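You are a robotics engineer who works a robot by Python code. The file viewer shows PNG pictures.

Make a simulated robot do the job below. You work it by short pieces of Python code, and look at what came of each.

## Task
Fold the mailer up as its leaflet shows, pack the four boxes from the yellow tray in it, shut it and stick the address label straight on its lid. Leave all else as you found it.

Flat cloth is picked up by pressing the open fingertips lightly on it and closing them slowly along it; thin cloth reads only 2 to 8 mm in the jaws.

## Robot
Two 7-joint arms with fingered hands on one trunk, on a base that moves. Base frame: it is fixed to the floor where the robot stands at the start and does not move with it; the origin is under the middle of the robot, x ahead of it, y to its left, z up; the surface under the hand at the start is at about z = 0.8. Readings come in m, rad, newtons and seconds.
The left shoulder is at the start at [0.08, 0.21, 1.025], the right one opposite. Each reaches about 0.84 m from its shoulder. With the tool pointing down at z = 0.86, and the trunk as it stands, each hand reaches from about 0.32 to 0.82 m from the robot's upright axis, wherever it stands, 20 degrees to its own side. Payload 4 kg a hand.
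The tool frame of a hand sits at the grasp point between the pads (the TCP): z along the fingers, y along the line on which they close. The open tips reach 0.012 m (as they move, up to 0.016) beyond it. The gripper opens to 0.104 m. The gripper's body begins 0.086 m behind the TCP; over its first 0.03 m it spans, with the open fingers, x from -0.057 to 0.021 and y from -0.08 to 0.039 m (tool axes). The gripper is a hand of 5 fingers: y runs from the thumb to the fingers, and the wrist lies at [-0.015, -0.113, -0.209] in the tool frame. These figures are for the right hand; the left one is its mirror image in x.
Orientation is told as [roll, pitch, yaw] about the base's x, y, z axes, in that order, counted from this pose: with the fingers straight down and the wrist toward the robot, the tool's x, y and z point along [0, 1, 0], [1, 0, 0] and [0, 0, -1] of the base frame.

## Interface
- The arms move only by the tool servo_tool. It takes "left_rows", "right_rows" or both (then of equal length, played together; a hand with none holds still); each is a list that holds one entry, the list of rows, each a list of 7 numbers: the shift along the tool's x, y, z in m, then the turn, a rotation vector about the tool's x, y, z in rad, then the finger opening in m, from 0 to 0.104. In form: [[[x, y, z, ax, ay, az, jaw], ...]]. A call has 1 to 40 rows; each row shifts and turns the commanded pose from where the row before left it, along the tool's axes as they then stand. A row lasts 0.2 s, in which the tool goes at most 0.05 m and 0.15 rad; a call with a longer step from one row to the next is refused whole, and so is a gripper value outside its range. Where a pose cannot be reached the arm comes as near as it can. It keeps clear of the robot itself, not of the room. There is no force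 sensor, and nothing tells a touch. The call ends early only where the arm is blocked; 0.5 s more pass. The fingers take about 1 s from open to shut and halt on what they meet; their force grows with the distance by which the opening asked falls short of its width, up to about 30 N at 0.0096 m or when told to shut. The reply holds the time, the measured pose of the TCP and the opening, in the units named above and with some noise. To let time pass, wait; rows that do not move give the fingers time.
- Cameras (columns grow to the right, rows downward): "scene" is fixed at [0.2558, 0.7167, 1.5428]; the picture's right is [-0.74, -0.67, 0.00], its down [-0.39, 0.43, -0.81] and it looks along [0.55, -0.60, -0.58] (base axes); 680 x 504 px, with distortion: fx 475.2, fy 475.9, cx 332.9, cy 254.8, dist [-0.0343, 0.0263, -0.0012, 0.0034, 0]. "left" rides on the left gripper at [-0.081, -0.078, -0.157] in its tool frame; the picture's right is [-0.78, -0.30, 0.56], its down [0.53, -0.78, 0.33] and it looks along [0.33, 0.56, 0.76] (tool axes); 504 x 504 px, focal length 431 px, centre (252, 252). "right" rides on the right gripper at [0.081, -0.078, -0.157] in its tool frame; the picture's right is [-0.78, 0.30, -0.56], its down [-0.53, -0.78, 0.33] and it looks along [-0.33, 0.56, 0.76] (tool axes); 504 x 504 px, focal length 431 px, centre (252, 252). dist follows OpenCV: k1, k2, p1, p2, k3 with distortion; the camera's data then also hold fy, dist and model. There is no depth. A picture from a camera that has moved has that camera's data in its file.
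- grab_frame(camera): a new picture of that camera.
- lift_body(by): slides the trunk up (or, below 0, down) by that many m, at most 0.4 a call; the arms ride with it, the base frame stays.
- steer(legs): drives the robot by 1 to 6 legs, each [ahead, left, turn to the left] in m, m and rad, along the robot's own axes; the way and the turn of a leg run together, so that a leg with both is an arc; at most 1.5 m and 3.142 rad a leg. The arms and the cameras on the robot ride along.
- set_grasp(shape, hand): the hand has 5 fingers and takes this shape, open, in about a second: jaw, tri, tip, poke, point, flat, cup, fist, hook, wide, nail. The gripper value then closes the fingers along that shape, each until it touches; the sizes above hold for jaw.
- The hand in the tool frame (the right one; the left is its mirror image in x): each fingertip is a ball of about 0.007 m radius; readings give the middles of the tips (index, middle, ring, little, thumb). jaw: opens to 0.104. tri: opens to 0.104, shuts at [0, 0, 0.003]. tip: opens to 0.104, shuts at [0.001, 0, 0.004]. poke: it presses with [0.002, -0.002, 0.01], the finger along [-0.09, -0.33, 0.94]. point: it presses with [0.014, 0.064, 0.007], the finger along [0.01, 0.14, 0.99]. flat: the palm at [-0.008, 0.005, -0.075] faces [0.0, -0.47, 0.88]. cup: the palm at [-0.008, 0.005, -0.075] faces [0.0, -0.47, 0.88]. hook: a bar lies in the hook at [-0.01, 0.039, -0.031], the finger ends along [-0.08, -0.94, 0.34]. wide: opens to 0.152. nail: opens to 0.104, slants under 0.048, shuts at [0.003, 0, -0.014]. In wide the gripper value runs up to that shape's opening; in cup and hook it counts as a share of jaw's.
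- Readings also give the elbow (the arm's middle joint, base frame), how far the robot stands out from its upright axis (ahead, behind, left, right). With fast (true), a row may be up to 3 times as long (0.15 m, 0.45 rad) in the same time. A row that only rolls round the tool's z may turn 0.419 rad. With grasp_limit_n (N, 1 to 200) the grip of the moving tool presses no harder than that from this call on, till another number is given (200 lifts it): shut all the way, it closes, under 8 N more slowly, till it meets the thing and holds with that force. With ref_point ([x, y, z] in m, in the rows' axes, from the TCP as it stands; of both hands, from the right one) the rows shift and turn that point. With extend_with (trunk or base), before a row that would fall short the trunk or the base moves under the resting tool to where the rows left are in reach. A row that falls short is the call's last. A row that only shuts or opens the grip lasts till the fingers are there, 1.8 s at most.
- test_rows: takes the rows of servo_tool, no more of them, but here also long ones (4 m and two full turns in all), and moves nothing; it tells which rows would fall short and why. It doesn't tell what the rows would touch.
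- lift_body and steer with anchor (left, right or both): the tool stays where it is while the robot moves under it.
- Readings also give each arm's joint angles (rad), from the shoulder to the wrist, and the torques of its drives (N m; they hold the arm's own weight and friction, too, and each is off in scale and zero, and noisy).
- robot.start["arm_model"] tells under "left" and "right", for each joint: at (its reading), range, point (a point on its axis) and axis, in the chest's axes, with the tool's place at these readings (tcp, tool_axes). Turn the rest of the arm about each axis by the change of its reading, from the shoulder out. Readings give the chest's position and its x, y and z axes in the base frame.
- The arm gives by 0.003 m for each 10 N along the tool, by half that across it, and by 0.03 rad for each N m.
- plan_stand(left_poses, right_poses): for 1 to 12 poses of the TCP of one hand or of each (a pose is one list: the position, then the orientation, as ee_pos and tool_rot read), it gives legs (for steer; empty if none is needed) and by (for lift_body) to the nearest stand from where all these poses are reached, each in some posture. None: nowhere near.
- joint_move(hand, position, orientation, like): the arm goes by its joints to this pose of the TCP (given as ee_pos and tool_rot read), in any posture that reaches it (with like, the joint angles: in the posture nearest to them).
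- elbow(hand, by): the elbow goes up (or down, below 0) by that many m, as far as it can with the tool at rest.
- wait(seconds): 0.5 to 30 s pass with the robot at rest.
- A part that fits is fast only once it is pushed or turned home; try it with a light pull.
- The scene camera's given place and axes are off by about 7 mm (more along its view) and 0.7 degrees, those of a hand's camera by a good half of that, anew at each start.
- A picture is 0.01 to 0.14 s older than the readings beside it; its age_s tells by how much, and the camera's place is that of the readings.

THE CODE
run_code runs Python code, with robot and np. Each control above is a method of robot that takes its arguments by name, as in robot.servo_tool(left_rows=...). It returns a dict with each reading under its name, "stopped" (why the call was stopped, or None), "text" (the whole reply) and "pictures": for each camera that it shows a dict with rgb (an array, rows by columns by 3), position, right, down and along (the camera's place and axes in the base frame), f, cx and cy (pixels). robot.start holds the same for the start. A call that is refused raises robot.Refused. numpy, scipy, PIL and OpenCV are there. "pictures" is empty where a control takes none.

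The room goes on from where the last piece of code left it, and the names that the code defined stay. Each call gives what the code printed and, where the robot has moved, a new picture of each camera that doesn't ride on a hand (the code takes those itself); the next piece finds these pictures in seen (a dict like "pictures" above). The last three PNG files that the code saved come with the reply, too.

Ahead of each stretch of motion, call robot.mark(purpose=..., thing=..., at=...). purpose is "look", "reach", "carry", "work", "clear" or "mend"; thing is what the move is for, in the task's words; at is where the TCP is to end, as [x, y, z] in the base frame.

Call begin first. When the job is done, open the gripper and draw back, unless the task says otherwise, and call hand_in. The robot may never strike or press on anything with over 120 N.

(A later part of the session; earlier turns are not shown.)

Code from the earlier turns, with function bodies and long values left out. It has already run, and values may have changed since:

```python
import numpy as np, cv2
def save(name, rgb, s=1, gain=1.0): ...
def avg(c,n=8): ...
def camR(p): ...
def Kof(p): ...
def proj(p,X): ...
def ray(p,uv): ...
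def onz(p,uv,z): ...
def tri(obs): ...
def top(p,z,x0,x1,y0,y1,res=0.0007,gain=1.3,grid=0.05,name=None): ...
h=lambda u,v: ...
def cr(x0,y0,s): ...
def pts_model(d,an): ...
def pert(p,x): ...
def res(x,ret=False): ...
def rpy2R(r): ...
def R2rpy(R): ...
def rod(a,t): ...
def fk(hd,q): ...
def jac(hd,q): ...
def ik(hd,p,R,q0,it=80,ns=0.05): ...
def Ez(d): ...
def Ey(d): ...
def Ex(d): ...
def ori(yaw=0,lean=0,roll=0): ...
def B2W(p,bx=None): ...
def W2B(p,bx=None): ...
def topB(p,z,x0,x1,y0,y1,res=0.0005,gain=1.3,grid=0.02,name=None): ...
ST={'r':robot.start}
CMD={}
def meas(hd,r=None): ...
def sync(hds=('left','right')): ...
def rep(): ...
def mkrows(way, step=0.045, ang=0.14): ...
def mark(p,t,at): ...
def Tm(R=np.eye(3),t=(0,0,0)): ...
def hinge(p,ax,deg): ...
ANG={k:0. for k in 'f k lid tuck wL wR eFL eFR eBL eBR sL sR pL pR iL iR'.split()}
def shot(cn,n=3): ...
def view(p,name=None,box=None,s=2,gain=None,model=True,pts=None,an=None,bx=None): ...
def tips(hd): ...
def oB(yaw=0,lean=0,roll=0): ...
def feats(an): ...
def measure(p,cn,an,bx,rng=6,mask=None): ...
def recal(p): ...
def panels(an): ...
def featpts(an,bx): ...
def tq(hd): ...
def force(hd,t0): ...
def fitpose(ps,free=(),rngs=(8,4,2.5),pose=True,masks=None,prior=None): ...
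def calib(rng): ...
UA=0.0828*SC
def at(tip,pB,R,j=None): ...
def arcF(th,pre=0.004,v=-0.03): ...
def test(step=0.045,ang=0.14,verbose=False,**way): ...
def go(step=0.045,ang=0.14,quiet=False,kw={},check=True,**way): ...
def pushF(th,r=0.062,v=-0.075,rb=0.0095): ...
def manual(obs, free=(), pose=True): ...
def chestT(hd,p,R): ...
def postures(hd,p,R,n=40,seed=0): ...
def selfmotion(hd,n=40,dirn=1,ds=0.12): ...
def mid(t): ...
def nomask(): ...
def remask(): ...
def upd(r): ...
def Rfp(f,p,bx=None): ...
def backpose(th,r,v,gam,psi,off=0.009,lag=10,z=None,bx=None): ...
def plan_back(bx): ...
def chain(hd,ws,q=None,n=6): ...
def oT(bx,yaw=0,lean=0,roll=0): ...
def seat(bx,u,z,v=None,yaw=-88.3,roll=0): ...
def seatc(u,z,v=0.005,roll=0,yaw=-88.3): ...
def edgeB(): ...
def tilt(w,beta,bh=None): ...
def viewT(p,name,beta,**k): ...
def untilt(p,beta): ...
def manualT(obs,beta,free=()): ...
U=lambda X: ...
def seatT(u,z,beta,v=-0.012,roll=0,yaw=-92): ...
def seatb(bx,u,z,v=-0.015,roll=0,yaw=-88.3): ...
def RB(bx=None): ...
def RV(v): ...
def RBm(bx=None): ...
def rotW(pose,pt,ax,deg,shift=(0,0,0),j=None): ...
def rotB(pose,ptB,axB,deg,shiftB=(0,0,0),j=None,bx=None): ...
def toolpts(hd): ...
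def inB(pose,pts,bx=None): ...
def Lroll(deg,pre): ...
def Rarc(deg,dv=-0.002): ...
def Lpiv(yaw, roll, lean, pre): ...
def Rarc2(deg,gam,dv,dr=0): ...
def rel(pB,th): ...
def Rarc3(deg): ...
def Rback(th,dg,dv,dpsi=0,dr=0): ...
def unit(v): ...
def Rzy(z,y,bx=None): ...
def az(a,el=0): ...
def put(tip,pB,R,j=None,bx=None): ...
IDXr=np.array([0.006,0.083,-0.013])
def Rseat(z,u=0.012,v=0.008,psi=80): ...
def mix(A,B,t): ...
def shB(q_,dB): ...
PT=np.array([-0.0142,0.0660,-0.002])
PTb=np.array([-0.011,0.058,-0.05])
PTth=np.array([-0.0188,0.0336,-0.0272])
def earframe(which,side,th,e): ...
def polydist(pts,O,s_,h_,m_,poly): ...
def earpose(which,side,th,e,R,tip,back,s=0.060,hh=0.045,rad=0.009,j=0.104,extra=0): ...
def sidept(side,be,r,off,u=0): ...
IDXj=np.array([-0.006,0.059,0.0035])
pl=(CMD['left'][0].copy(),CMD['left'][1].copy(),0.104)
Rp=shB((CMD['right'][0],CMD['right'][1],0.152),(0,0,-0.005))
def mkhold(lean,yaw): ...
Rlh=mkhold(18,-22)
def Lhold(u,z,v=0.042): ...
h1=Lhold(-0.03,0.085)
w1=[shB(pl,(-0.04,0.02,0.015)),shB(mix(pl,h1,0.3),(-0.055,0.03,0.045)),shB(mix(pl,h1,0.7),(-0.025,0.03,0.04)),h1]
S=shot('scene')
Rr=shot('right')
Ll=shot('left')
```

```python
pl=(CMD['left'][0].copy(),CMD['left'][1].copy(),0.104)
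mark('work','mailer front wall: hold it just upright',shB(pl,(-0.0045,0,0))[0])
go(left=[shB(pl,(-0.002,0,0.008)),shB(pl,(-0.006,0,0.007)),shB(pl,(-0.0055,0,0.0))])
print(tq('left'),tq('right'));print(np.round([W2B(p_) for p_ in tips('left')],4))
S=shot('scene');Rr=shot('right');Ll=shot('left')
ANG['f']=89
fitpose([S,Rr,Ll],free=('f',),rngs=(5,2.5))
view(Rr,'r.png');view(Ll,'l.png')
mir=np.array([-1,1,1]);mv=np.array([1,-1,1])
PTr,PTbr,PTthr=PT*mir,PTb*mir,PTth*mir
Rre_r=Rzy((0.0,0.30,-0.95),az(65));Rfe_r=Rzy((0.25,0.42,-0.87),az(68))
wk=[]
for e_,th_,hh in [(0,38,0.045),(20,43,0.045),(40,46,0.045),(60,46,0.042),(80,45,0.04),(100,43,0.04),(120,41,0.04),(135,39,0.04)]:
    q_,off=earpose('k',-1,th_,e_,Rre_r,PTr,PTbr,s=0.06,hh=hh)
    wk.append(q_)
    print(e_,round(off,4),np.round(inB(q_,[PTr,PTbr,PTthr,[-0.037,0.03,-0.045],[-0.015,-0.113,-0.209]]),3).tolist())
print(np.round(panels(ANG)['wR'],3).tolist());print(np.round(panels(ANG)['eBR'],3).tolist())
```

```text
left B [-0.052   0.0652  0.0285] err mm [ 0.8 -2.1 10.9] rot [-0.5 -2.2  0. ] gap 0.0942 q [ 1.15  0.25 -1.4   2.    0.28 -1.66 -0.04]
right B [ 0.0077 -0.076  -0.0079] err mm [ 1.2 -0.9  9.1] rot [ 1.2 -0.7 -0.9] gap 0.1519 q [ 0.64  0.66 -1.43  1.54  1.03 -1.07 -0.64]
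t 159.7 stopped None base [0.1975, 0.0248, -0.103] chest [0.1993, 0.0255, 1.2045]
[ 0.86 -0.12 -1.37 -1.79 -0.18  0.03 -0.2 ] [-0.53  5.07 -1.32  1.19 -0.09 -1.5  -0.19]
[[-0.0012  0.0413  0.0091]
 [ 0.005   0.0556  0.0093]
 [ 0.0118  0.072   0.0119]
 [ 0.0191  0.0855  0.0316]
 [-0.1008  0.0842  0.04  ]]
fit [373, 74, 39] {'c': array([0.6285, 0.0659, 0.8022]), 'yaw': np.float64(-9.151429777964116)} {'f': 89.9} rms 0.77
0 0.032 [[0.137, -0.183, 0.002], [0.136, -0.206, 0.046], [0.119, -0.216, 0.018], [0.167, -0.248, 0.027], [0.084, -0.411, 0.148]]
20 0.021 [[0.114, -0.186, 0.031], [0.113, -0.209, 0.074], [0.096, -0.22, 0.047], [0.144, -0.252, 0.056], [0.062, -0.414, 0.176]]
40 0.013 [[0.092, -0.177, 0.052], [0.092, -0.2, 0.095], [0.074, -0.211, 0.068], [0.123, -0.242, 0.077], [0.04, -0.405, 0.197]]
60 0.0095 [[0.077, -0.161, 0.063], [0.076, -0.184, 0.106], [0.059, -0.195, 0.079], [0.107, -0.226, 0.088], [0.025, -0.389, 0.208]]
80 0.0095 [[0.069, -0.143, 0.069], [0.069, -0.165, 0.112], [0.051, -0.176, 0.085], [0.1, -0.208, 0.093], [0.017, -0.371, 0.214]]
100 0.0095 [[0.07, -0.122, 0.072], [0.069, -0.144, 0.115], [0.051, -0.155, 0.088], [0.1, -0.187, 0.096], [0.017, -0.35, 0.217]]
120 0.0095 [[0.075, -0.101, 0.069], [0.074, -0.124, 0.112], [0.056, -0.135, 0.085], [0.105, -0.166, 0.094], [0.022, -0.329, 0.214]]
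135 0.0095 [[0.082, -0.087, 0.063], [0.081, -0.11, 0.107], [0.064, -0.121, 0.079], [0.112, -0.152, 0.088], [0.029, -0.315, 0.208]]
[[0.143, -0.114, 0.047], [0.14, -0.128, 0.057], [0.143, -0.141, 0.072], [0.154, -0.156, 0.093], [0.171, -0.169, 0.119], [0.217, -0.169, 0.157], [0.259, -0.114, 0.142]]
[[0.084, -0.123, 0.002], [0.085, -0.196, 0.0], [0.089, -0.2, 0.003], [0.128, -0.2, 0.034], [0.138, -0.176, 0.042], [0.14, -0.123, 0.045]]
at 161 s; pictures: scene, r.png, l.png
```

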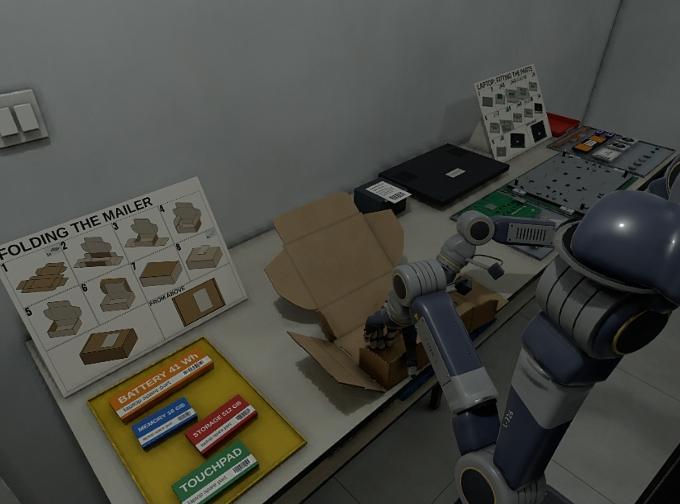

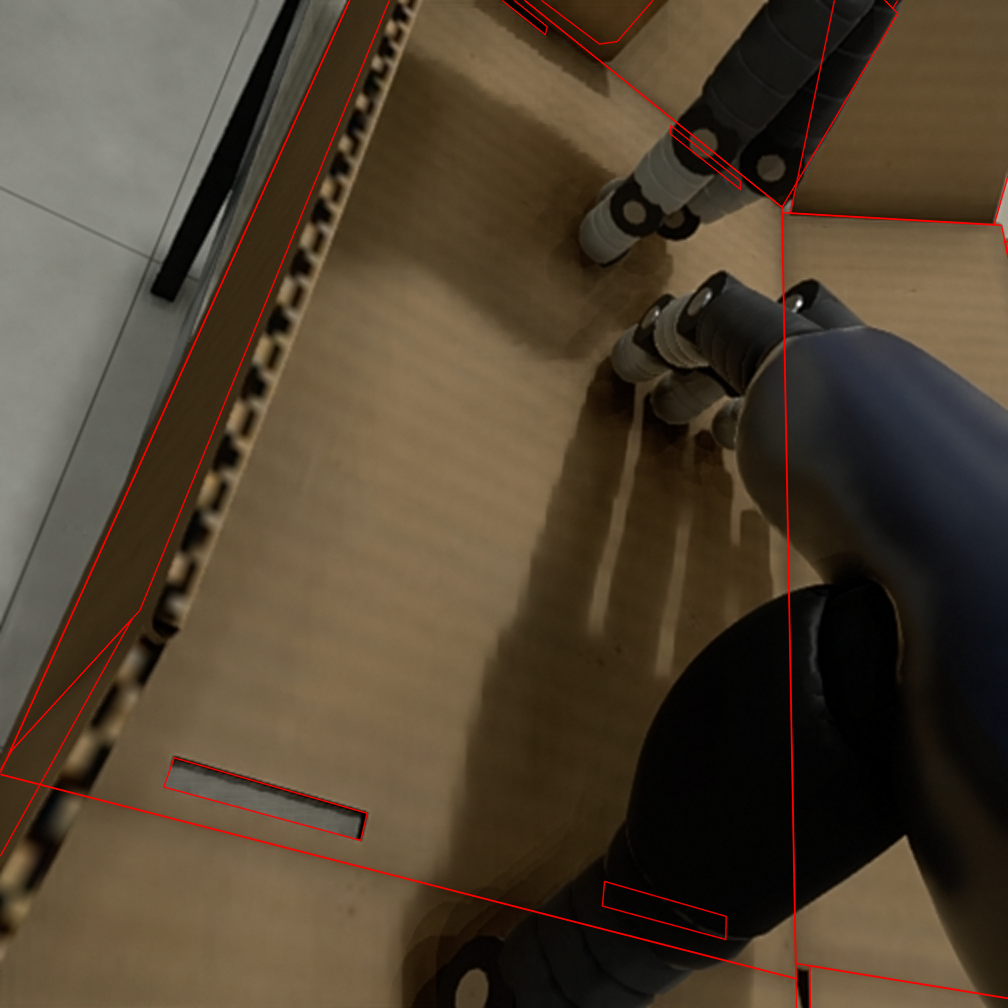

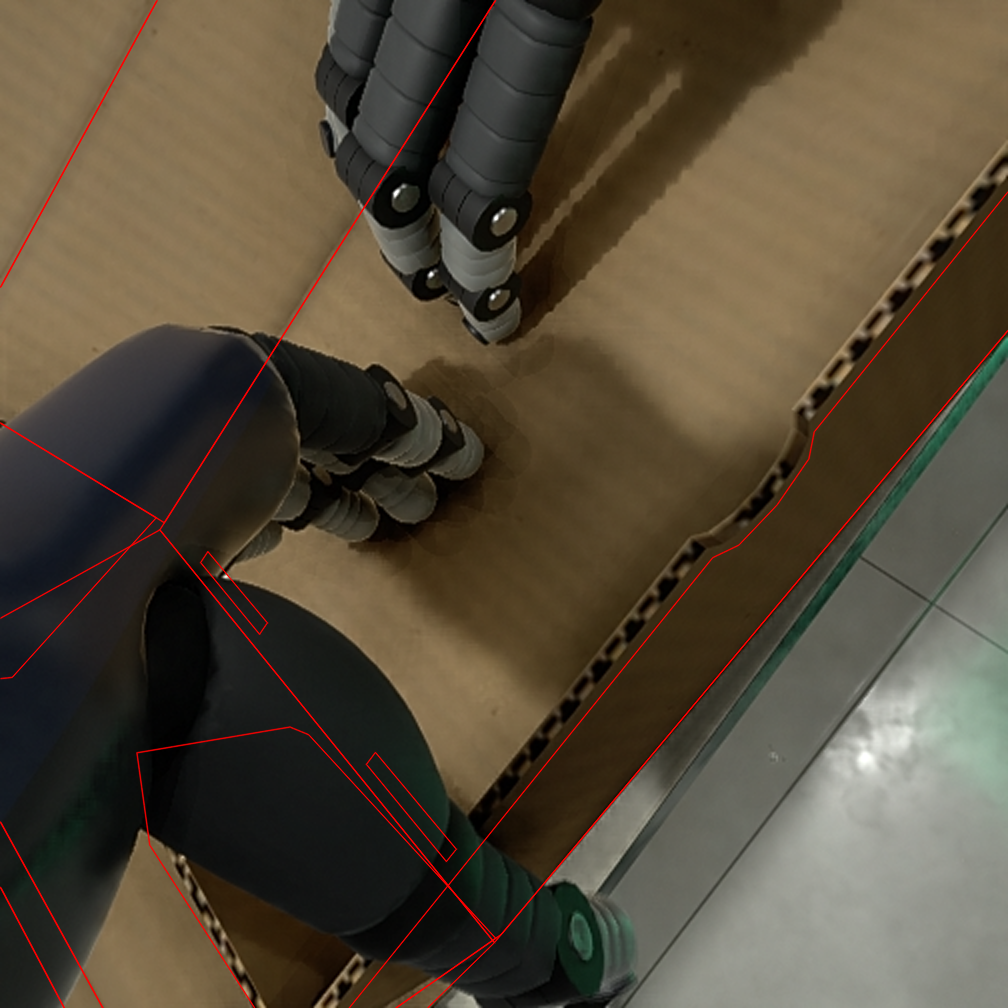

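```python
ANG['f']=91.5
Rfe_r=Rzy((0.14,0.42,-0.9),az(68))
pr=(CMD['right'][0].copy(),CMD['right'][1].copy(),0.152)
hv=put(PTr,(-0.105,-0.195,0.115),Rfe_r,0.152)
w1=[shB(pr,(0,-0.005,0.03)),shB(mix(pr,hv,0.25),(0.01,0,0.075)),shB(mix(pr,hv,0.7),(0,0,0.04)),hv]
for q_ in w1: print(np.round(inB(q_,[IDXr,[0,-0.083,-0.013],[-0.045,0.078,-0.038],[-0.015,-0.113,-0.209]]),3).tolist())
wf=[]
for e_,th_,hh in [(-4,91,0.045),(15,91,0.045),(38,91,0.045),(60,91,0.045),(80,91,0.045),(100,91,0.045),(120,91,0.045),(137,91,0.045)]:
    q_,off=earpose('f',-1,th_,e_,Rfe_r,PTr,PTbr,s=0.06,hh=hh)
    wf.append(q_)
    print(e_,round(off,4),np.round(inB(q_,[PTr,PTbr,PTthr,[-0.037,0.03,-0.045],[-0.015,-0.113,-0.209],[0.081,-0.078,-0.157]]),3).tolist())
pre=[put(PTr,(-0.11,-0.19,0.055),Rfe_r,0.104)]
print(test(right=[(a_,b_,0.104) for a_,b_,_ in w1]+pre+wf,verbose=True))
```

```text
[[0.013, 0.003, 0.026], [-0.006, -0.162, 0.026], [0.062, -0.009, 0.051], [0.004, -0.194, 0.222]]
[[-0.003, -0.039, 0.106], [-0.031, -0.202, 0.087], [0.045, -0.057, 0.13], [-0.028, -0.256, 0.278]]
[[-0.06, -0.128, 0.132], [-0.104, -0.279, 0.08], [-0.016, -0.155, 0.154], [-0.116, -0.37, 0.256]]
[[-0.093, -0.189, 0.132], [-0.145, -0.328, 0.059], [-0.051, -0.222, 0.151], [-0.169, -0.441, 0.221]]
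-4 0.0095 [[-0.095, -0.182, 0.045], [-0.101, -0.21, 0.085], [-0.114, -0.218, 0.054], [-0.066, -0.249, 0.066], [-0.159, -0.428, 0.151], [-0.228, -0.341, 0.123]]
15 0.0095 [[-0.075, -0.183, 0.045], [-0.081, -0.211, 0.084], [-0.094, -0.219, 0.053], [-0.046, -0.25, 0.066], [-0.139, -0.429, 0.151], [-0.208, -0.342, 0.123]]
38 0.0095 [[-0.051, -0.176, 0.044], [-0.058, -0.204, 0.084], [-0.071, -0.212, 0.053], [-0.023, -0.243, 0.066], [-0.116, -0.422, 0.151], [-0.185, -0.335, 0.122]]
60 0.0095 [[-0.034, -0.161, 0.044], [-0.04, -0.189, 0.084], [-0.053, -0.197, 0.053], [-0.005, -0.228, 0.065], [-0.098, -0.407, 0.15], [-0.168, -0.32, 0.122]]
80 0.0095 [[-0.024, -0.143, 0.044], [-0.03, -0.171, 0.083], [-0.043, -0.178, 0.052], [0.005, -0.21, 0.065], [-0.088, -0.388, 0.15], [-0.157, -0.302, 0.122]]
100 0.0095 [[-0.02, -0.122, 0.044], [-0.027, -0.15, 0.083], [-0.039, -0.157, 0.052], [0.009, -0.189, 0.065], [-0.084, -0.368, 0.15], [-0.154, -0.281, 0.122]]
120 0.0095 [[-0.024, -0.101, 0.044], [-0.031, -0.129, 0.083], [-0.043, -0.137, 0.052], [0.005, -0.168, 0.065], [-0.089, -0.347, 0.15], [-0.158, -0.26, 0.122]]
137 0.0095 [[-0.033, -0.085, 0.044], [-0.04, -0.113, 0.084], [-0.052, -0.121, 0.053], [-0.004, -0.152, 0.065], [-0.097, -0.331, 0.15], [-0.167, -0.245, 0.122]]
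18 rows: every row is in reach
True
at 163 s; pictures: scene
```

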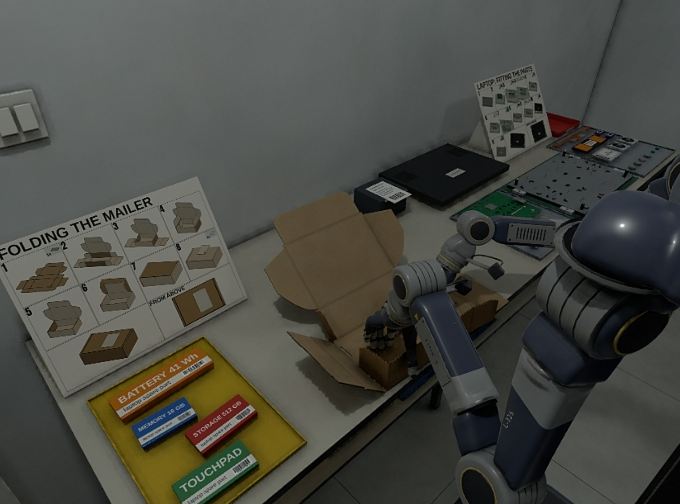

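```python
wf[-1]=earpose('f',-1,91,135,Rfe_r,PTr,PTbr,s=0.06,hh=0.045)[0]
mark('reach','mailer front right ear',hv[0])
go(right=w1)
upd(robot.set_grasp(shape='point',hand='right'));CMD['right'][2]=0.104
mark('work','mailer front right ear: fold in',wf[-1][0])
go(right=pre+wf)
print(tq('left'),tq('right'));print(np.round([W2B(p_) for p_ in tips('right')],4))
S=shot('scene');Rr=shot('right');Ll=shot('left')
ANG['eFR']=133
fitpose([S,Rr,Ll],free=('f','eFR','k'),rngs=(10,5,2.5))
view(S,'s.png',box=(240,130,600,504),s=3,gain=1.2)
view(Rr,'r.png');view(Ll,'l.png')
```

```text
left B [-0.0512  0.066   0.0282] err mm [ 1.6 -1.4 10.6] rot [-0.7 -2.5  0.1] gap 0.0919 q [ 1.17  0.25 -1.42  2.    0.28 -1.65 -0.04]
right B [-0.1164 -0.2552  0.0872] err mm [-1.9 -1.1  3.5] rot [0.2 0.3 0. ] gap 0.1518 q [ 1.85  1.3  -2.26  2.08  2.29 -0.62 -1.59]
t 165.8 stopped None base [0.1973, 0.0248, -0.103] chest [0.1994, 0.025, 1.2045]
left B [-0.0511  0.0661  0.0281] err mm [ 1.7 -1.4 10.5] rot [-0.7 -2.5  0.1] gap 0.092 q [ 1.17  0.24 -1.42  2.    0.28 -1.65 -0.04]
right B [-0.0412 -0.148   0.0133] err mm [ 0.1 -1.7  0.5] rot [0.2 0.3 0. ] gap 0.0002 q [ 1.28  1.05 -2.25  1.8   2.18 -0.24 -1.42]
t 170.3 stopped None base [0.1974, 0.0248, -0.103] chest [0.2001, 0.0256, 1.2057]
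[ 0.49  0.05 -1.47 -1.93  0.07 -0.05 -0.12] [ 0.72  7.62  3.86  5.12  0.34 -0.14  0.03]
[[-0.0319 -0.091   0.0412]
 [-0.0425 -0.1818  0.0608]
 [-0.0304 -0.1925  0.0643]
 [-0.0198 -0.1978  0.067 ]
 [-0.0509 -0.1267  0.0521]]
fit [349, 193, 56] {'c': array([0.6297, 0.0662, 0.8022]), 'yaw': np.float64(-8.891026732303805)} {'f': 91.3, 'eFR': 133.4, 'k': 37.5} rms 0.83
at 171 s; pictures: scene, s.png, r.png, l.png
```

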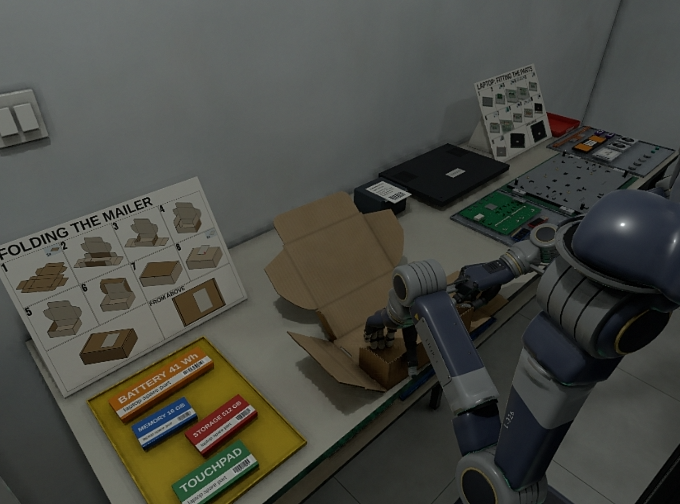

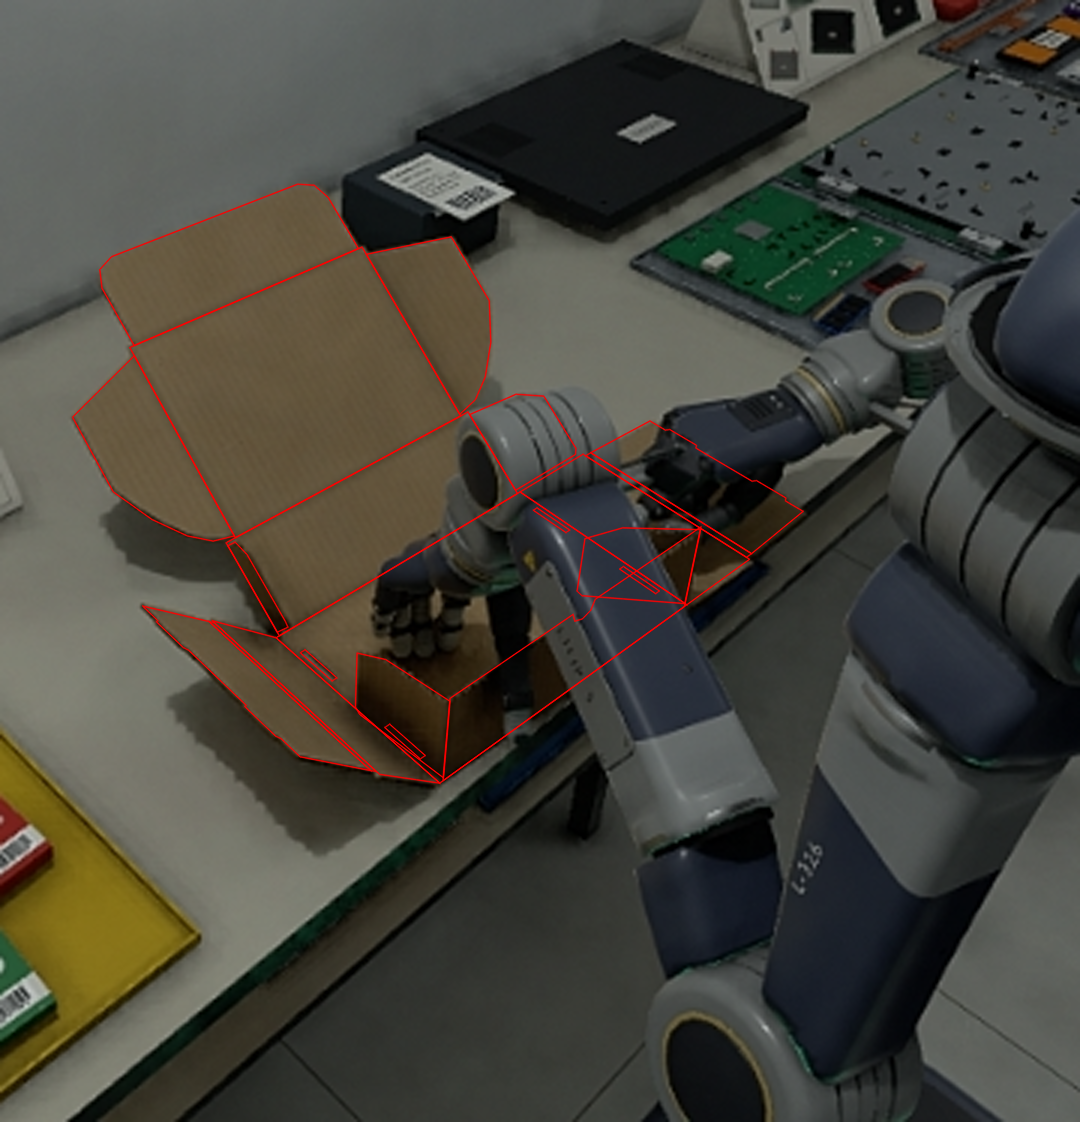

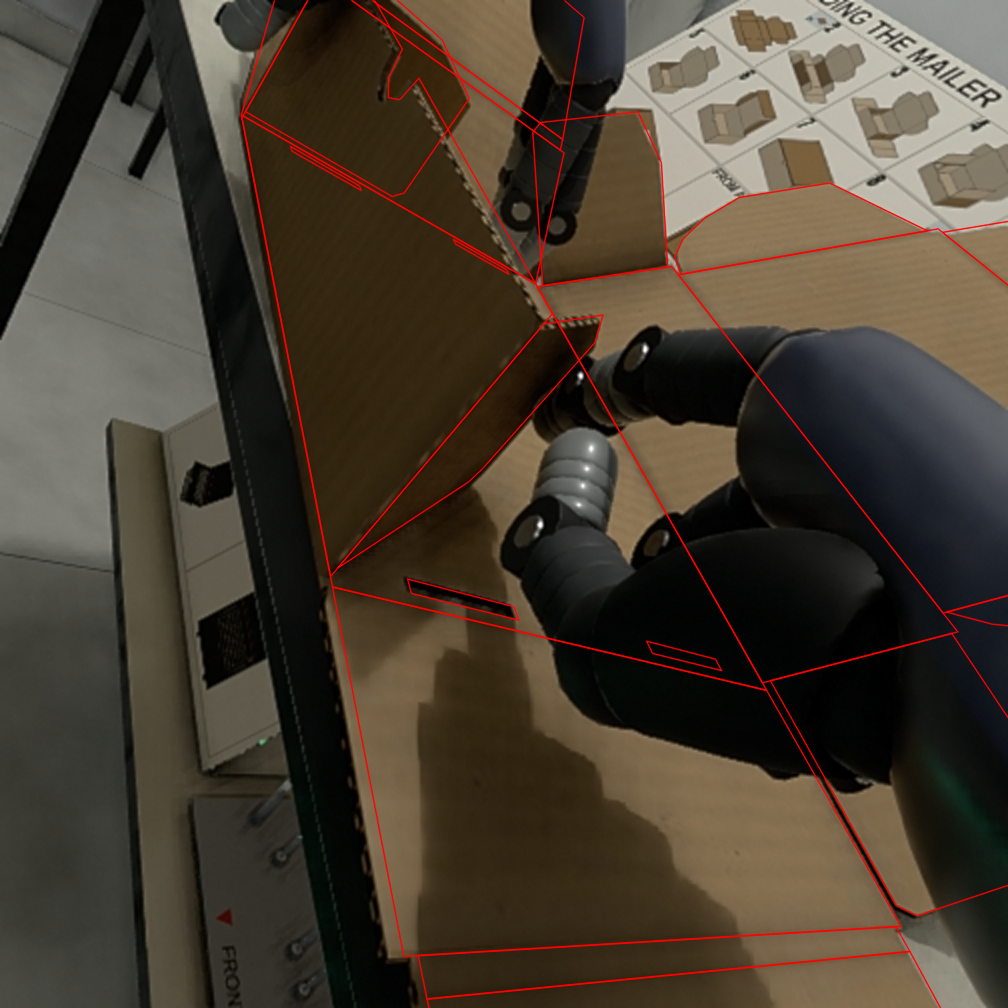

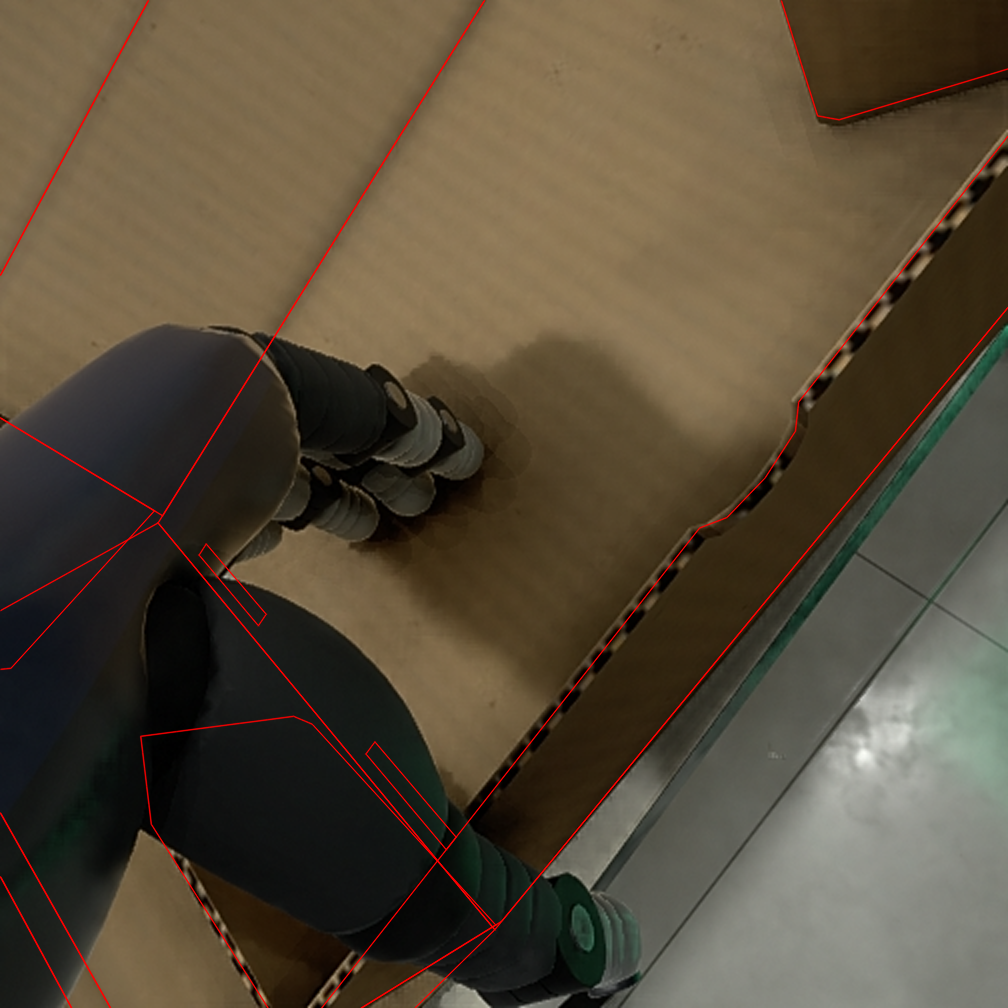

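```python
relf=[earpose('f',-1,91,e_,Rfe_r,PTr,PTbr,s=0.06,hh=0.045)[0] for e_ in (112,88,66)]
via=[put(PTr,(0.0,-0.195,0.06),Rfe_r,0.104),put(PTr,(0.09,-0.225,0.065),Rre_r,0.104),put(PTr,(0.15,-0.222,0.042),Rre_r,0.104),put(PTr,(0.153,-0.203,0.018),Rre_r,0.104),put(PTr,(0.144,-0.186,0.013),Rre_r,0.104)]
wk=[earpose('k',-1,th_,e_,Rre_r,PTr,PTbr,s=0.06,hh=hh)[0] for e_,th_,hh in [(20,42,0.045),(40,45,0.045),(60,45,0.042),(80,44,0.04),(100,43,0.04),(120,41,0.04),(136,40,0.04)]]
mark('work','mailer rear right ear: fold in',wk[-1][0])
go(right=relf+via+wk)
print(tq('left'),tq('right'));print(np.round([W2B(p_) for p_ in tips('right')],4))
S=shot('scene');Rr=shot('right');Ll=shot('left')
ANG['eFR']=68;ANG['eBR']=133;ANG['k']=40
fitpose([S,Rr,Ll],free=('eBR','eFR','k'),rngs=(10,5,2.5))
view(S,'s.png',box=(240,130,600,504),s=3,gain=1.2)
view(Rr,'r.png')
```

```text
left B [-0.0519  0.0658  0.0281] err mm [ 1.8 -1.4 10.5] rot [-0.7 -2.6 -0.1] gap 0.0908 q [ 1.16  0.25 -1.41  2.01  0.28 -1.66 -0.04]
right B [ 0.0641 -0.1462  0.0416] err mm [-0.6  2.   0.4] rot [0.2 0.1 0.2] gap 0.0002 q [ 0.83  1.35 -2.05  1.54  2.33 -0.35 -1.02]
t 176.4 stopped None base [0.1973, 0.0248, -0.103] chest [0.1994, 0.0243, 1.2022]
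[ 0.39  0.34 -1.34 -1.96 -0.05 -0.09 -0.12] [ 0.37 11.87  5.35  1.63  0.32  0.36  0.05]
[[ 0.0795 -0.0867  0.0603]
 [ 0.0696 -0.174   0.0926]
 [ 0.0818 -0.1847  0.0954]
 [ 0.0926 -0.1902  0.097 ]
 [ 0.0615 -0.1199  0.0785]]
fit [377, 149, 27] {'c': array([0.6283, 0.0667, 0.8022]), 'yaw': np.float64(-9.23948876608233)} {'eBR': 136.7, 'eFR': 69.8, 'k': 39.7} rms 0.91
at 178 s; pictures: scene, s.png, r.png
```

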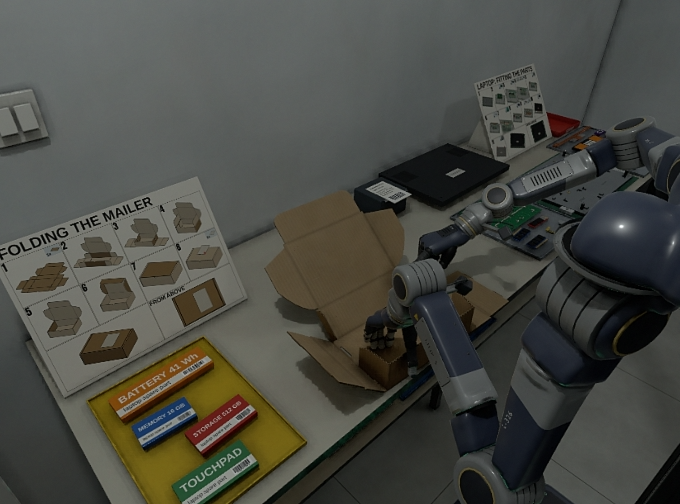

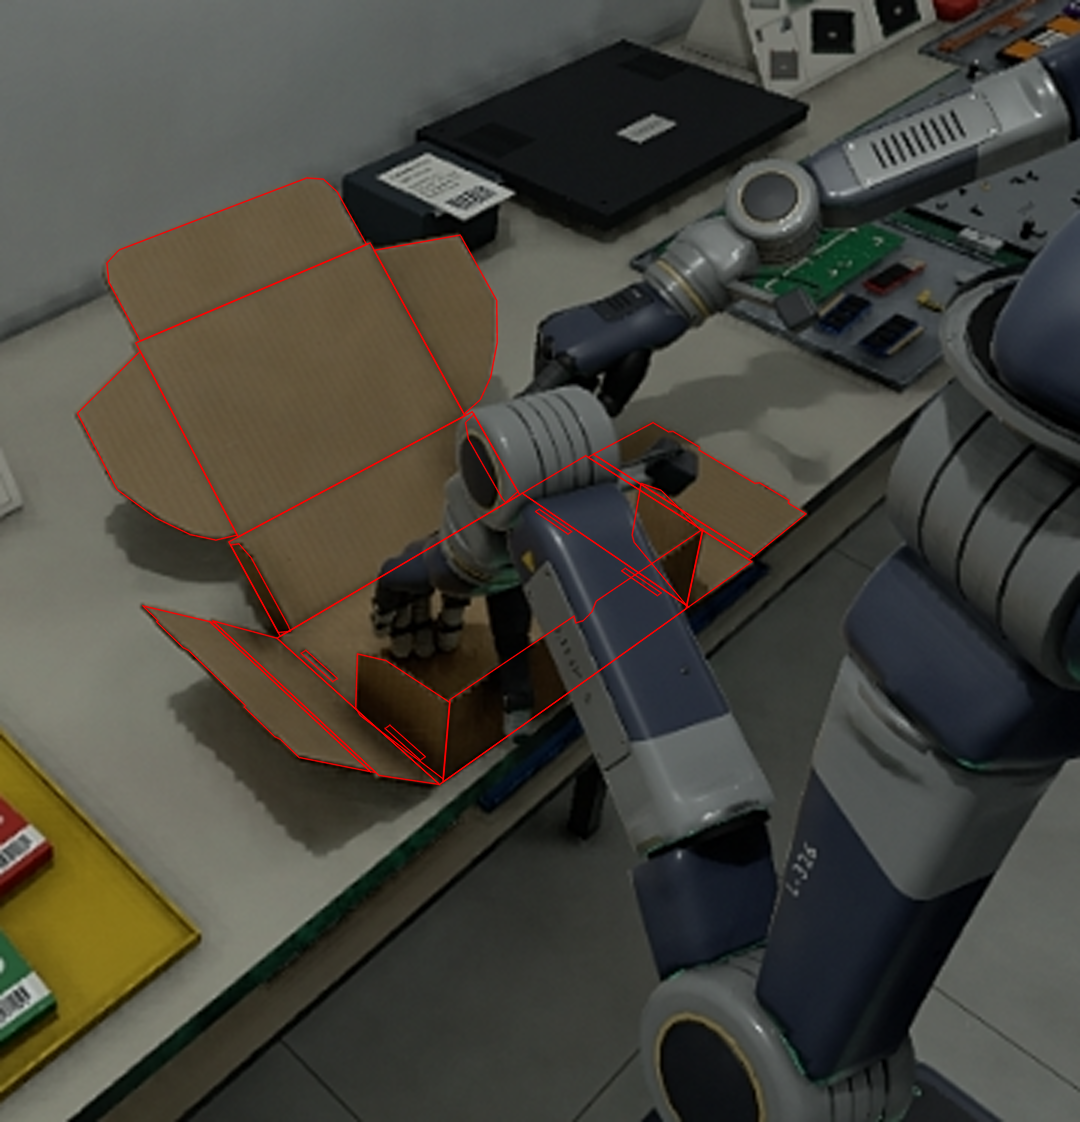

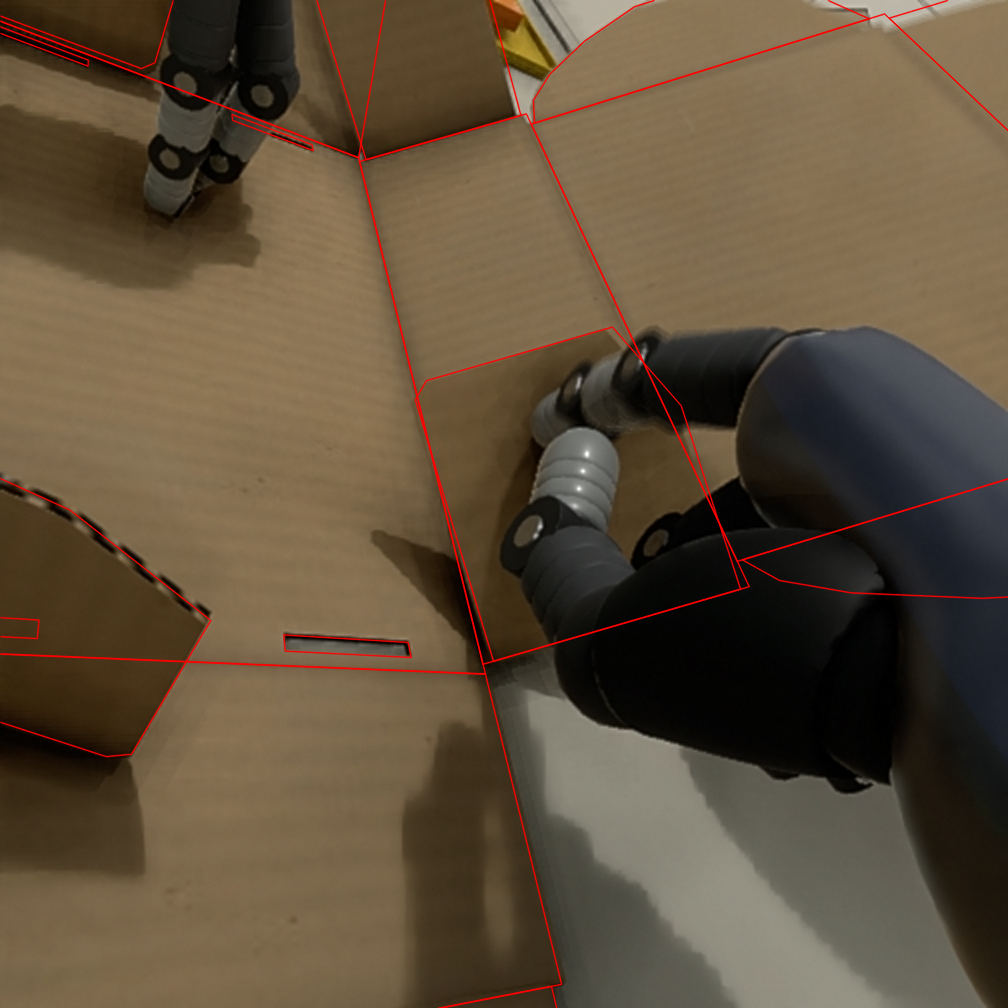

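```python
fT=np.array([0,0.883,0.469]);nT=np.array([0,-0.469,0.883]);xT=np.array([1.,0,0])
def Rflat(f,n,bx=None):
    n=unit(n);f=np.array(f,float);f=unit(f-n*(f@n))
    A=np.column_stack([xT,unit(fT),unit(nT)]);Bm=np.column_stack([np.cross(f,n),f,n])
    return RBm(bx)@Bm@A.T
LIT=-0.052*xT+0.022*fT-0.0675*nT
def block(th,dv=0,dh=0,chi=10,u=0.040,roll=0):
    R_=Rflat(az(90-chi),(0,0,-1))
    q_=put(LIT,(u,-0.138,0.0785+dh),R_,0.104)
    q_=rotB(q_,(u,0,0.0785+dh),(0,1,0),roll,(0,dv,0))
    return rotB(q_,(UA,0,0),(0,1,0),90-th,(0,0,0),0.104)
FL=np.array([[0.0113,0.0968,-0.025],[-0.0108,0.1069,-0.0211],[-0.0326,0.0979,-0.0243],[-0.0556,0.076,-0.0362],[0.0401,0.0558,-0.0459]])
relk=[earpose('k',-1,40,e_,Rre_r,PTr,PTbr,s=0.06,hh=0.04)[0] for e_ in (112,88,66)]
hv=block(40,-0.11,0.02,chi=14)
o1=put(PTr,(0.07,-0.20,0.075),Rre_r,0.104)
way=relk+[o1,mix(o1,hv,0.5),hv]
for q_ in way[3:]: print(np.round(inB(q_,[PTr,PTthr,[-0.037,0.03,-0.045],[-0.015,-0.113,-0.209]]),3).tolist())
arcb=[block(40,-0.05,0.012,chi=14),block(40,0,0.01,chi=14),block(44,0,0.0,chi=14)]+[block(t_,chi=14-4*(t_-44)/44) for t_ in (53,62,71,80,87)]
for q_ in [hv]+arcb: print(np.round(inB(q_,list(FL)+[[-0.015,-0.113,-0.209],[0.081,-0.078,-0.157]]),3).tolist())
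print(test(right=way+arcb,verbose=True))
```

```text
[[0.07, -0.2, 0.075], [0.052, -0.233, 0.091], [0.1, -0.265, 0.099], [0.018, -0.428, 0.22]]
[[0.069, -0.199, 0.096], [0.058, -0.235, 0.113], [0.108, -0.264, 0.102], [0.075, -0.443, 0.223]]
[[0.068, -0.198, 0.116], [0.064, -0.236, 0.131], [0.108, -0.26, 0.101], [0.122, -0.452, 0.205]]
[[0.099, -0.182, 0.133], [0.115, -0.177, 0.115], [0.126, -0.192, 0.1], [0.137, -0.222, 0.087], [0.073, -0.22, 0.162], [0.122, -0.452, 0.205], [0.048, -0.375, 0.247]]
[[0.093, -0.122, 0.128], [0.109, -0.117, 0.11], [0.12, -0.132, 0.095], [0.131, -0.162, 0.082], [0.067, -0.16, 0.157], [0.116, -0.392, 0.2], [0.042, -0.315, 0.242]]
[[0.091, -0.072, 0.126], [0.108, -0.067, 0.109], [0.119, -0.082, 0.093], [0.129, -0.112, 0.081], [0.066, -0.11, 0.156], [0.115, -0.342, 0.198], [0.041, -0.265, 0.24]]
[[0.075, -0.072, 0.12], [0.093, -0.067, 0.103], [0.105, -0.082, 0.089], [0.116, -0.112, 0.077], [0.048, -0.11, 0.147], [0.093, -0.342, 0.193], [0.017, -0.265, 0.23]]
[[0.056, -0.073, 0.118], [0.076, -0.068, 0.104], [0.09, -0.082, 0.092], [0.104, -0.111, 0.082], [0.025, -0.111, 0.14], [0.065, -0.344, 0.191], [-0.017, -0.268, 0.216]]
[[0.037, -0.074, 0.113], [0.059, -0.068, 0.103], [0.075, -0.082, 0.092], [0.09, -0.111, 0.085], [0.003, -0.113, 0.13], [0.038, -0.345, 0.185], [-0.048, -0.27, 0.197]]
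[[0.019, -0.075, 0.105], [0.042, -0.069, 0.098], [0.06, -0.082, 0.09], [0.077, -0.111, 0.085], [-0.017, -0.114, 0.116], [0.013, -0.346, 0.175], [-0.075, -0.273, 0.174]]
[[0.003, -0.075, 0.094], [0.026, -0.069, 0.091], [0.045, -0.082, 0.086], [0.063, -0.111, 0.083], [-0.034, -0.115, 0.099], [-0.011, -0.347, 0.161], [-0.099, -0.275, 0.147]]
[[-0.009, -0.076, 0.083], [0.015, -0.069, 0.083], [0.034, -0.082, 0.081], [0.053, -0.111, 0.08], [-0.045, -0.116, 0.084], [-0.027, -0.348, 0.148], [-0.114, -0.277, 0.123]]
25 rows: every row is in reach
True
at 180 s; pictures: scene
```

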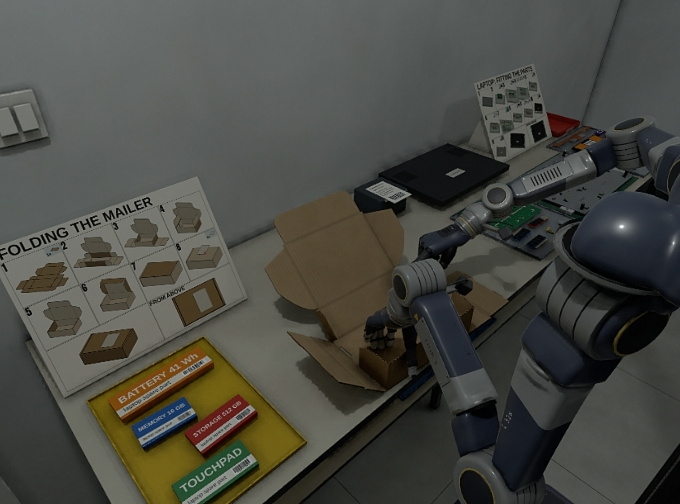

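```python
mark('reach','mailer rear right ear: top edge',arcb[1][0])
go(right=way)
upd(robot.set_grasp(shape='flat',hand='right'));CMD['right'][2]=0.104
go(right=arcb[:2])
print(tq('left'),tq('right'));print(np.round([W2B(p_) for p_ in tips('right')],4))
S=shot('scene');Rr=shot('right');Ll=shot('left')
ANG['eBR']=70
fitpose([S,Rr,Ll],free=('eBR','eFR','k'),rngs=(6,4,2.5))
view(S,'s.png',box=(300,170,520,380),s=5,gain=1.3)
view(Rr,'r.png')
```

```text
left B [-0.0505  0.0651  0.0284] err mm [ 2.1 -1.4 10.8] rot [-0.7 -2.8  0.1] gap 0.0907 q [ 1.18  0.24 -1.42  2.    0.28 -1.65 -0.04]
right B [ 0.0432 -0.2554  0.0956] err mm [0.3 1.4 1. ] rot [-0.2  0.2 -0.1] gap 0.0963 q [ 0.91  1.19 -1.71  1.01  2.44 -1.42 -0.86]
t 182.6 stopped None base [0.1973, 0.0248, -0.103] chest [0.1998, 0.0252, 1.2036]
left B [-0.0508  0.0653  0.0279] err mm [ 1.9 -1.3 10.3] rot [-0.8 -2.4  0.1] gap 0.0905 q [ 1.18  0.24 -1.42  2.    0.28 -1.65 -0.05]
right B [ 0.0385 -0.1488  0.0888] err mm [ 3.3 -2.   0.6] rot [-0.2  0.2  0.1] gap 0.0001 q [ 0.75  1.13 -1.68  1.12  2.38 -1.18 -0.72]
t 185.0 stopped None base [0.1973, 0.0248, -0.103] chest [0.2006, 0.0253, 1.2058]
[ 0.64 -0.13 -1.42 -1.82  0.    0.   -0.14] [ 0.77 12.91  5.1   2.81  1.01 -0.04 -0.11]
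[[ 0.0932 -0.0744  0.126 ]
 [ 0.1097 -0.0694  0.1081]
 [ 0.1223 -0.0827  0.0929]
 [ 0.134  -0.1139  0.0832]
 [ 0.0707 -0.1115  0.1569]]
fit [365, 142, 61] {'c': array([0.6294, 0.0658, 0.8022]), 'yaw': np.float64(-8.948649818933717)} {'eBR': 70.0, 'eFR': 70.0, 'k': 38.5} rms 0.87
at 186 s; pictures: scene, s.png, r.png
```

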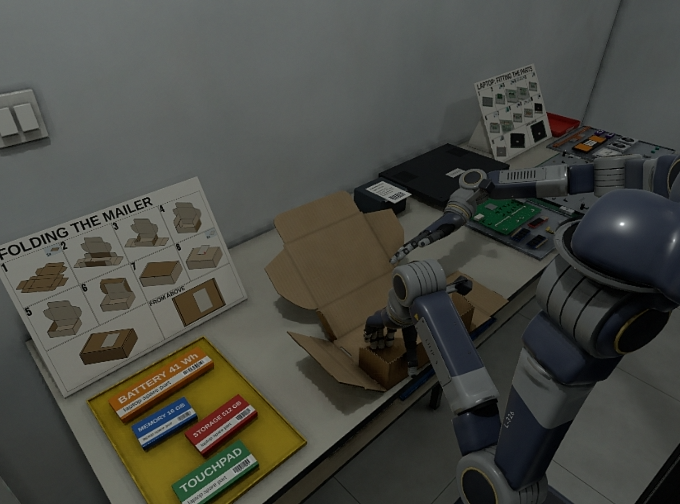

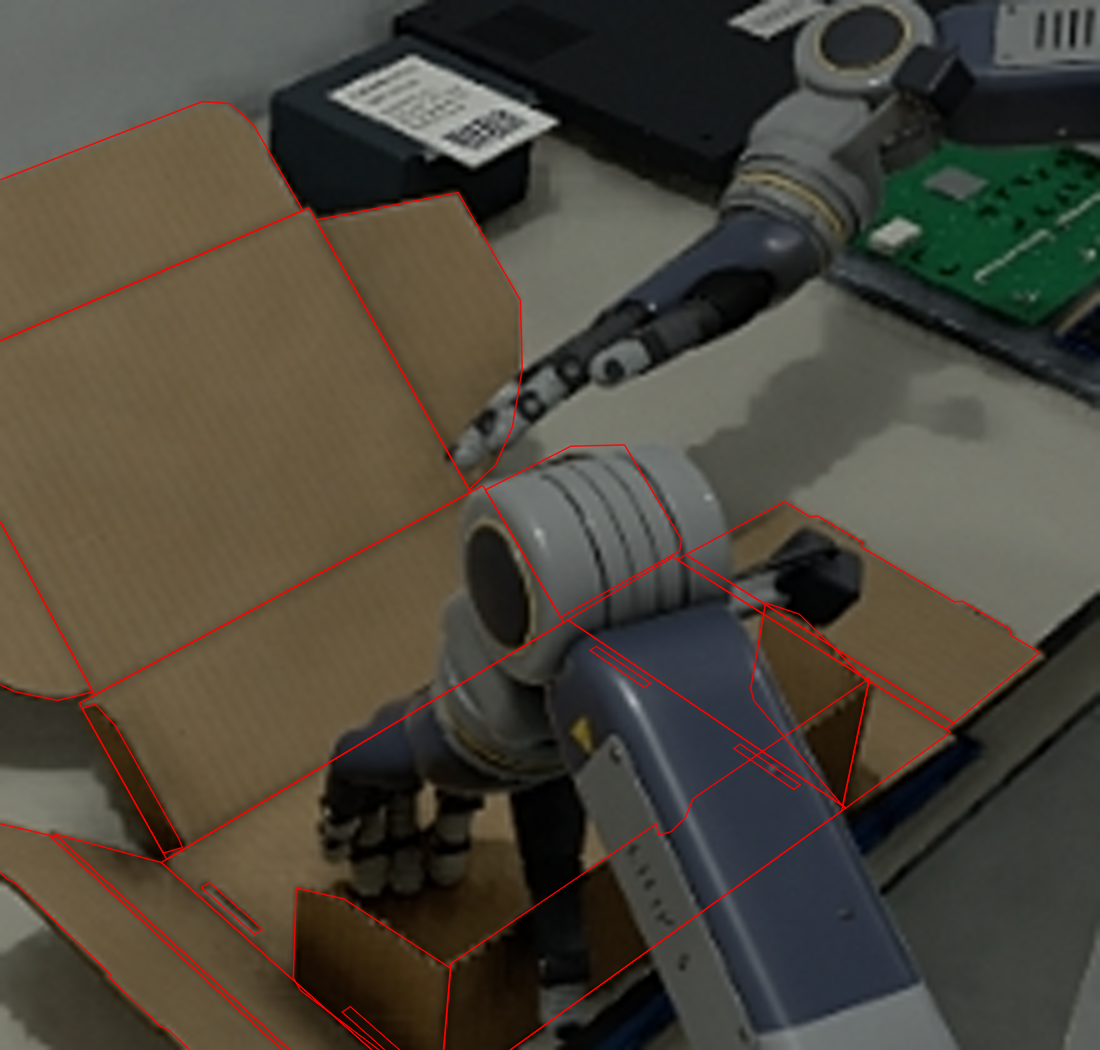

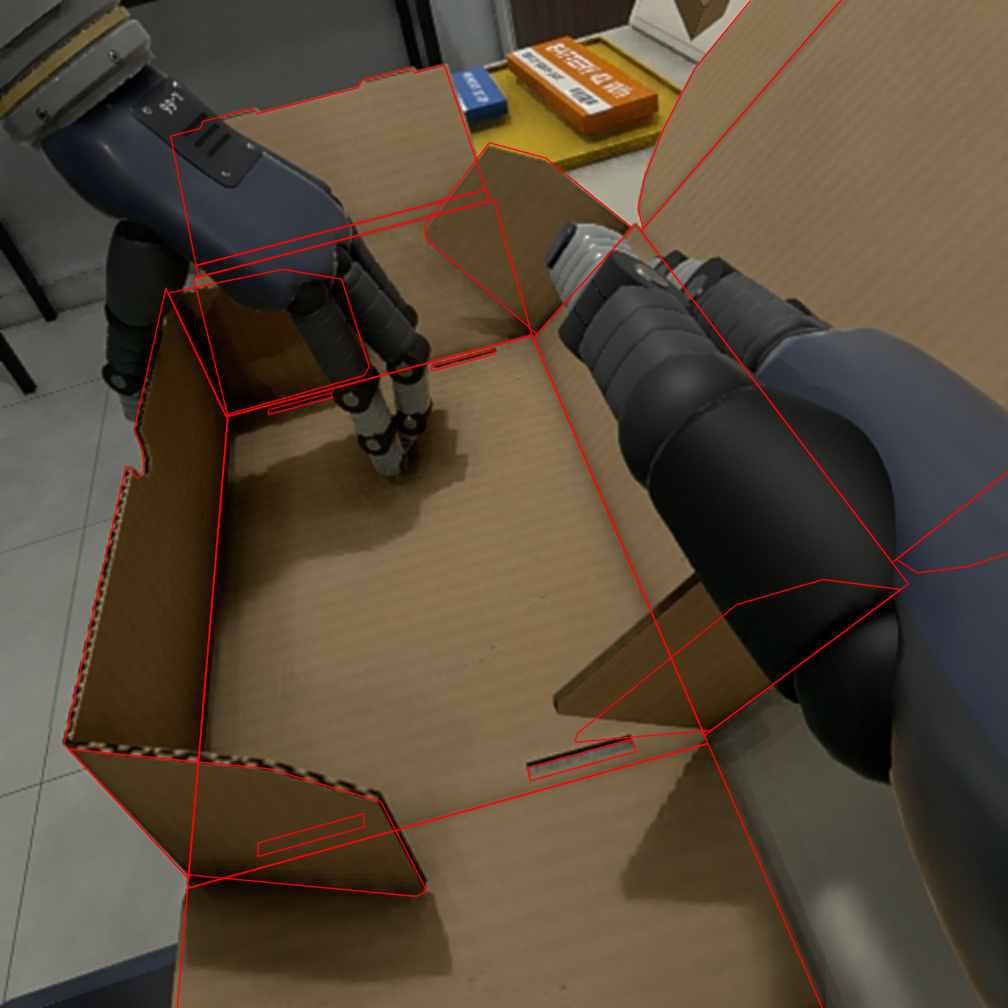

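```python
arcb=[block(42,0.005,0.002,chi=14)]+[block(t_,0.006,chi=14-4*(t_-44)/44) for t_ in (49,58,67,74)]
mark('work','mailer back wall: draw it upright by the rear right ear',block(90,0.006)[0])
go(right=arcb)
print(tq('left'),tq('right'));print(np.round([W2B(p_) for p_ in tips('right')],4))
S=shot('scene');Rr=shot('right');Ll=shot('left')
ANG['eBR']=79;ANG['k']=72;ANG['lid']=0
fitpose([S,Rr],free=('k','lid'),rngs=(12,6,4,2.5))
fitpose([S,Rr],free=('eBR','eBL','sL'),rngs=(6,4,2.5))
view(S,'s.png',box=(240,130,600,504),s=3,gain=1.2)
view(Rr,'r.png')
```

```text
left B [-0.0519  0.0662  0.0283] err mm [ 1.7 -1.3 10.7] rot [-0.8 -2.6  0.1] gap 0.0907 q [ 1.17  0.25 -1.42  2.    0.28 -1.65 -0.04]
right B [-0.008  -0.1438  0.0383] err mm [ 0.5 -0.4  1. ] rot [ 0.2  0.3 -0. ] gap 0.0001 q [ 1.09  0.96 -1.84  1.53  2.1  -0.83 -1.15]
t 188.0 stopped None base [0.1973, 0.0248, -0.103] chest [0.2003, 0.026, 1.2042]
[ 0.53  0.24 -1.39 -1.88 -0.07 -0.11 -0.11] [ 0.24  9.68  4.64  3.7   0.75  0.03 -0.03]
[[ 0.0133 -0.0696  0.1012]
 [ 0.0368 -0.0634  0.0956]
 [ 0.0562 -0.0757  0.0898]
 [ 0.0719 -0.1061  0.0847]
 [-0.0208 -0.1086  0.1136]]
fit [361, 106] {'c': array([0.6292, 0.066 , 0.8022]), 'yaw': np.float64(-9.196502117062888)} {'k': 49.4, 'lid': -0.9} rms 0.8
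fit [363, 110] {'c': array([0.6292, 0.0659, 0.8022]), 'yaw': np.float64(-9.199005068215923)} {'eBR': 79.0, 'eBL': 69.3, 'sL': 43.4} rms 0.8
at 189 s; pictures: scene, s.png, r.png
```

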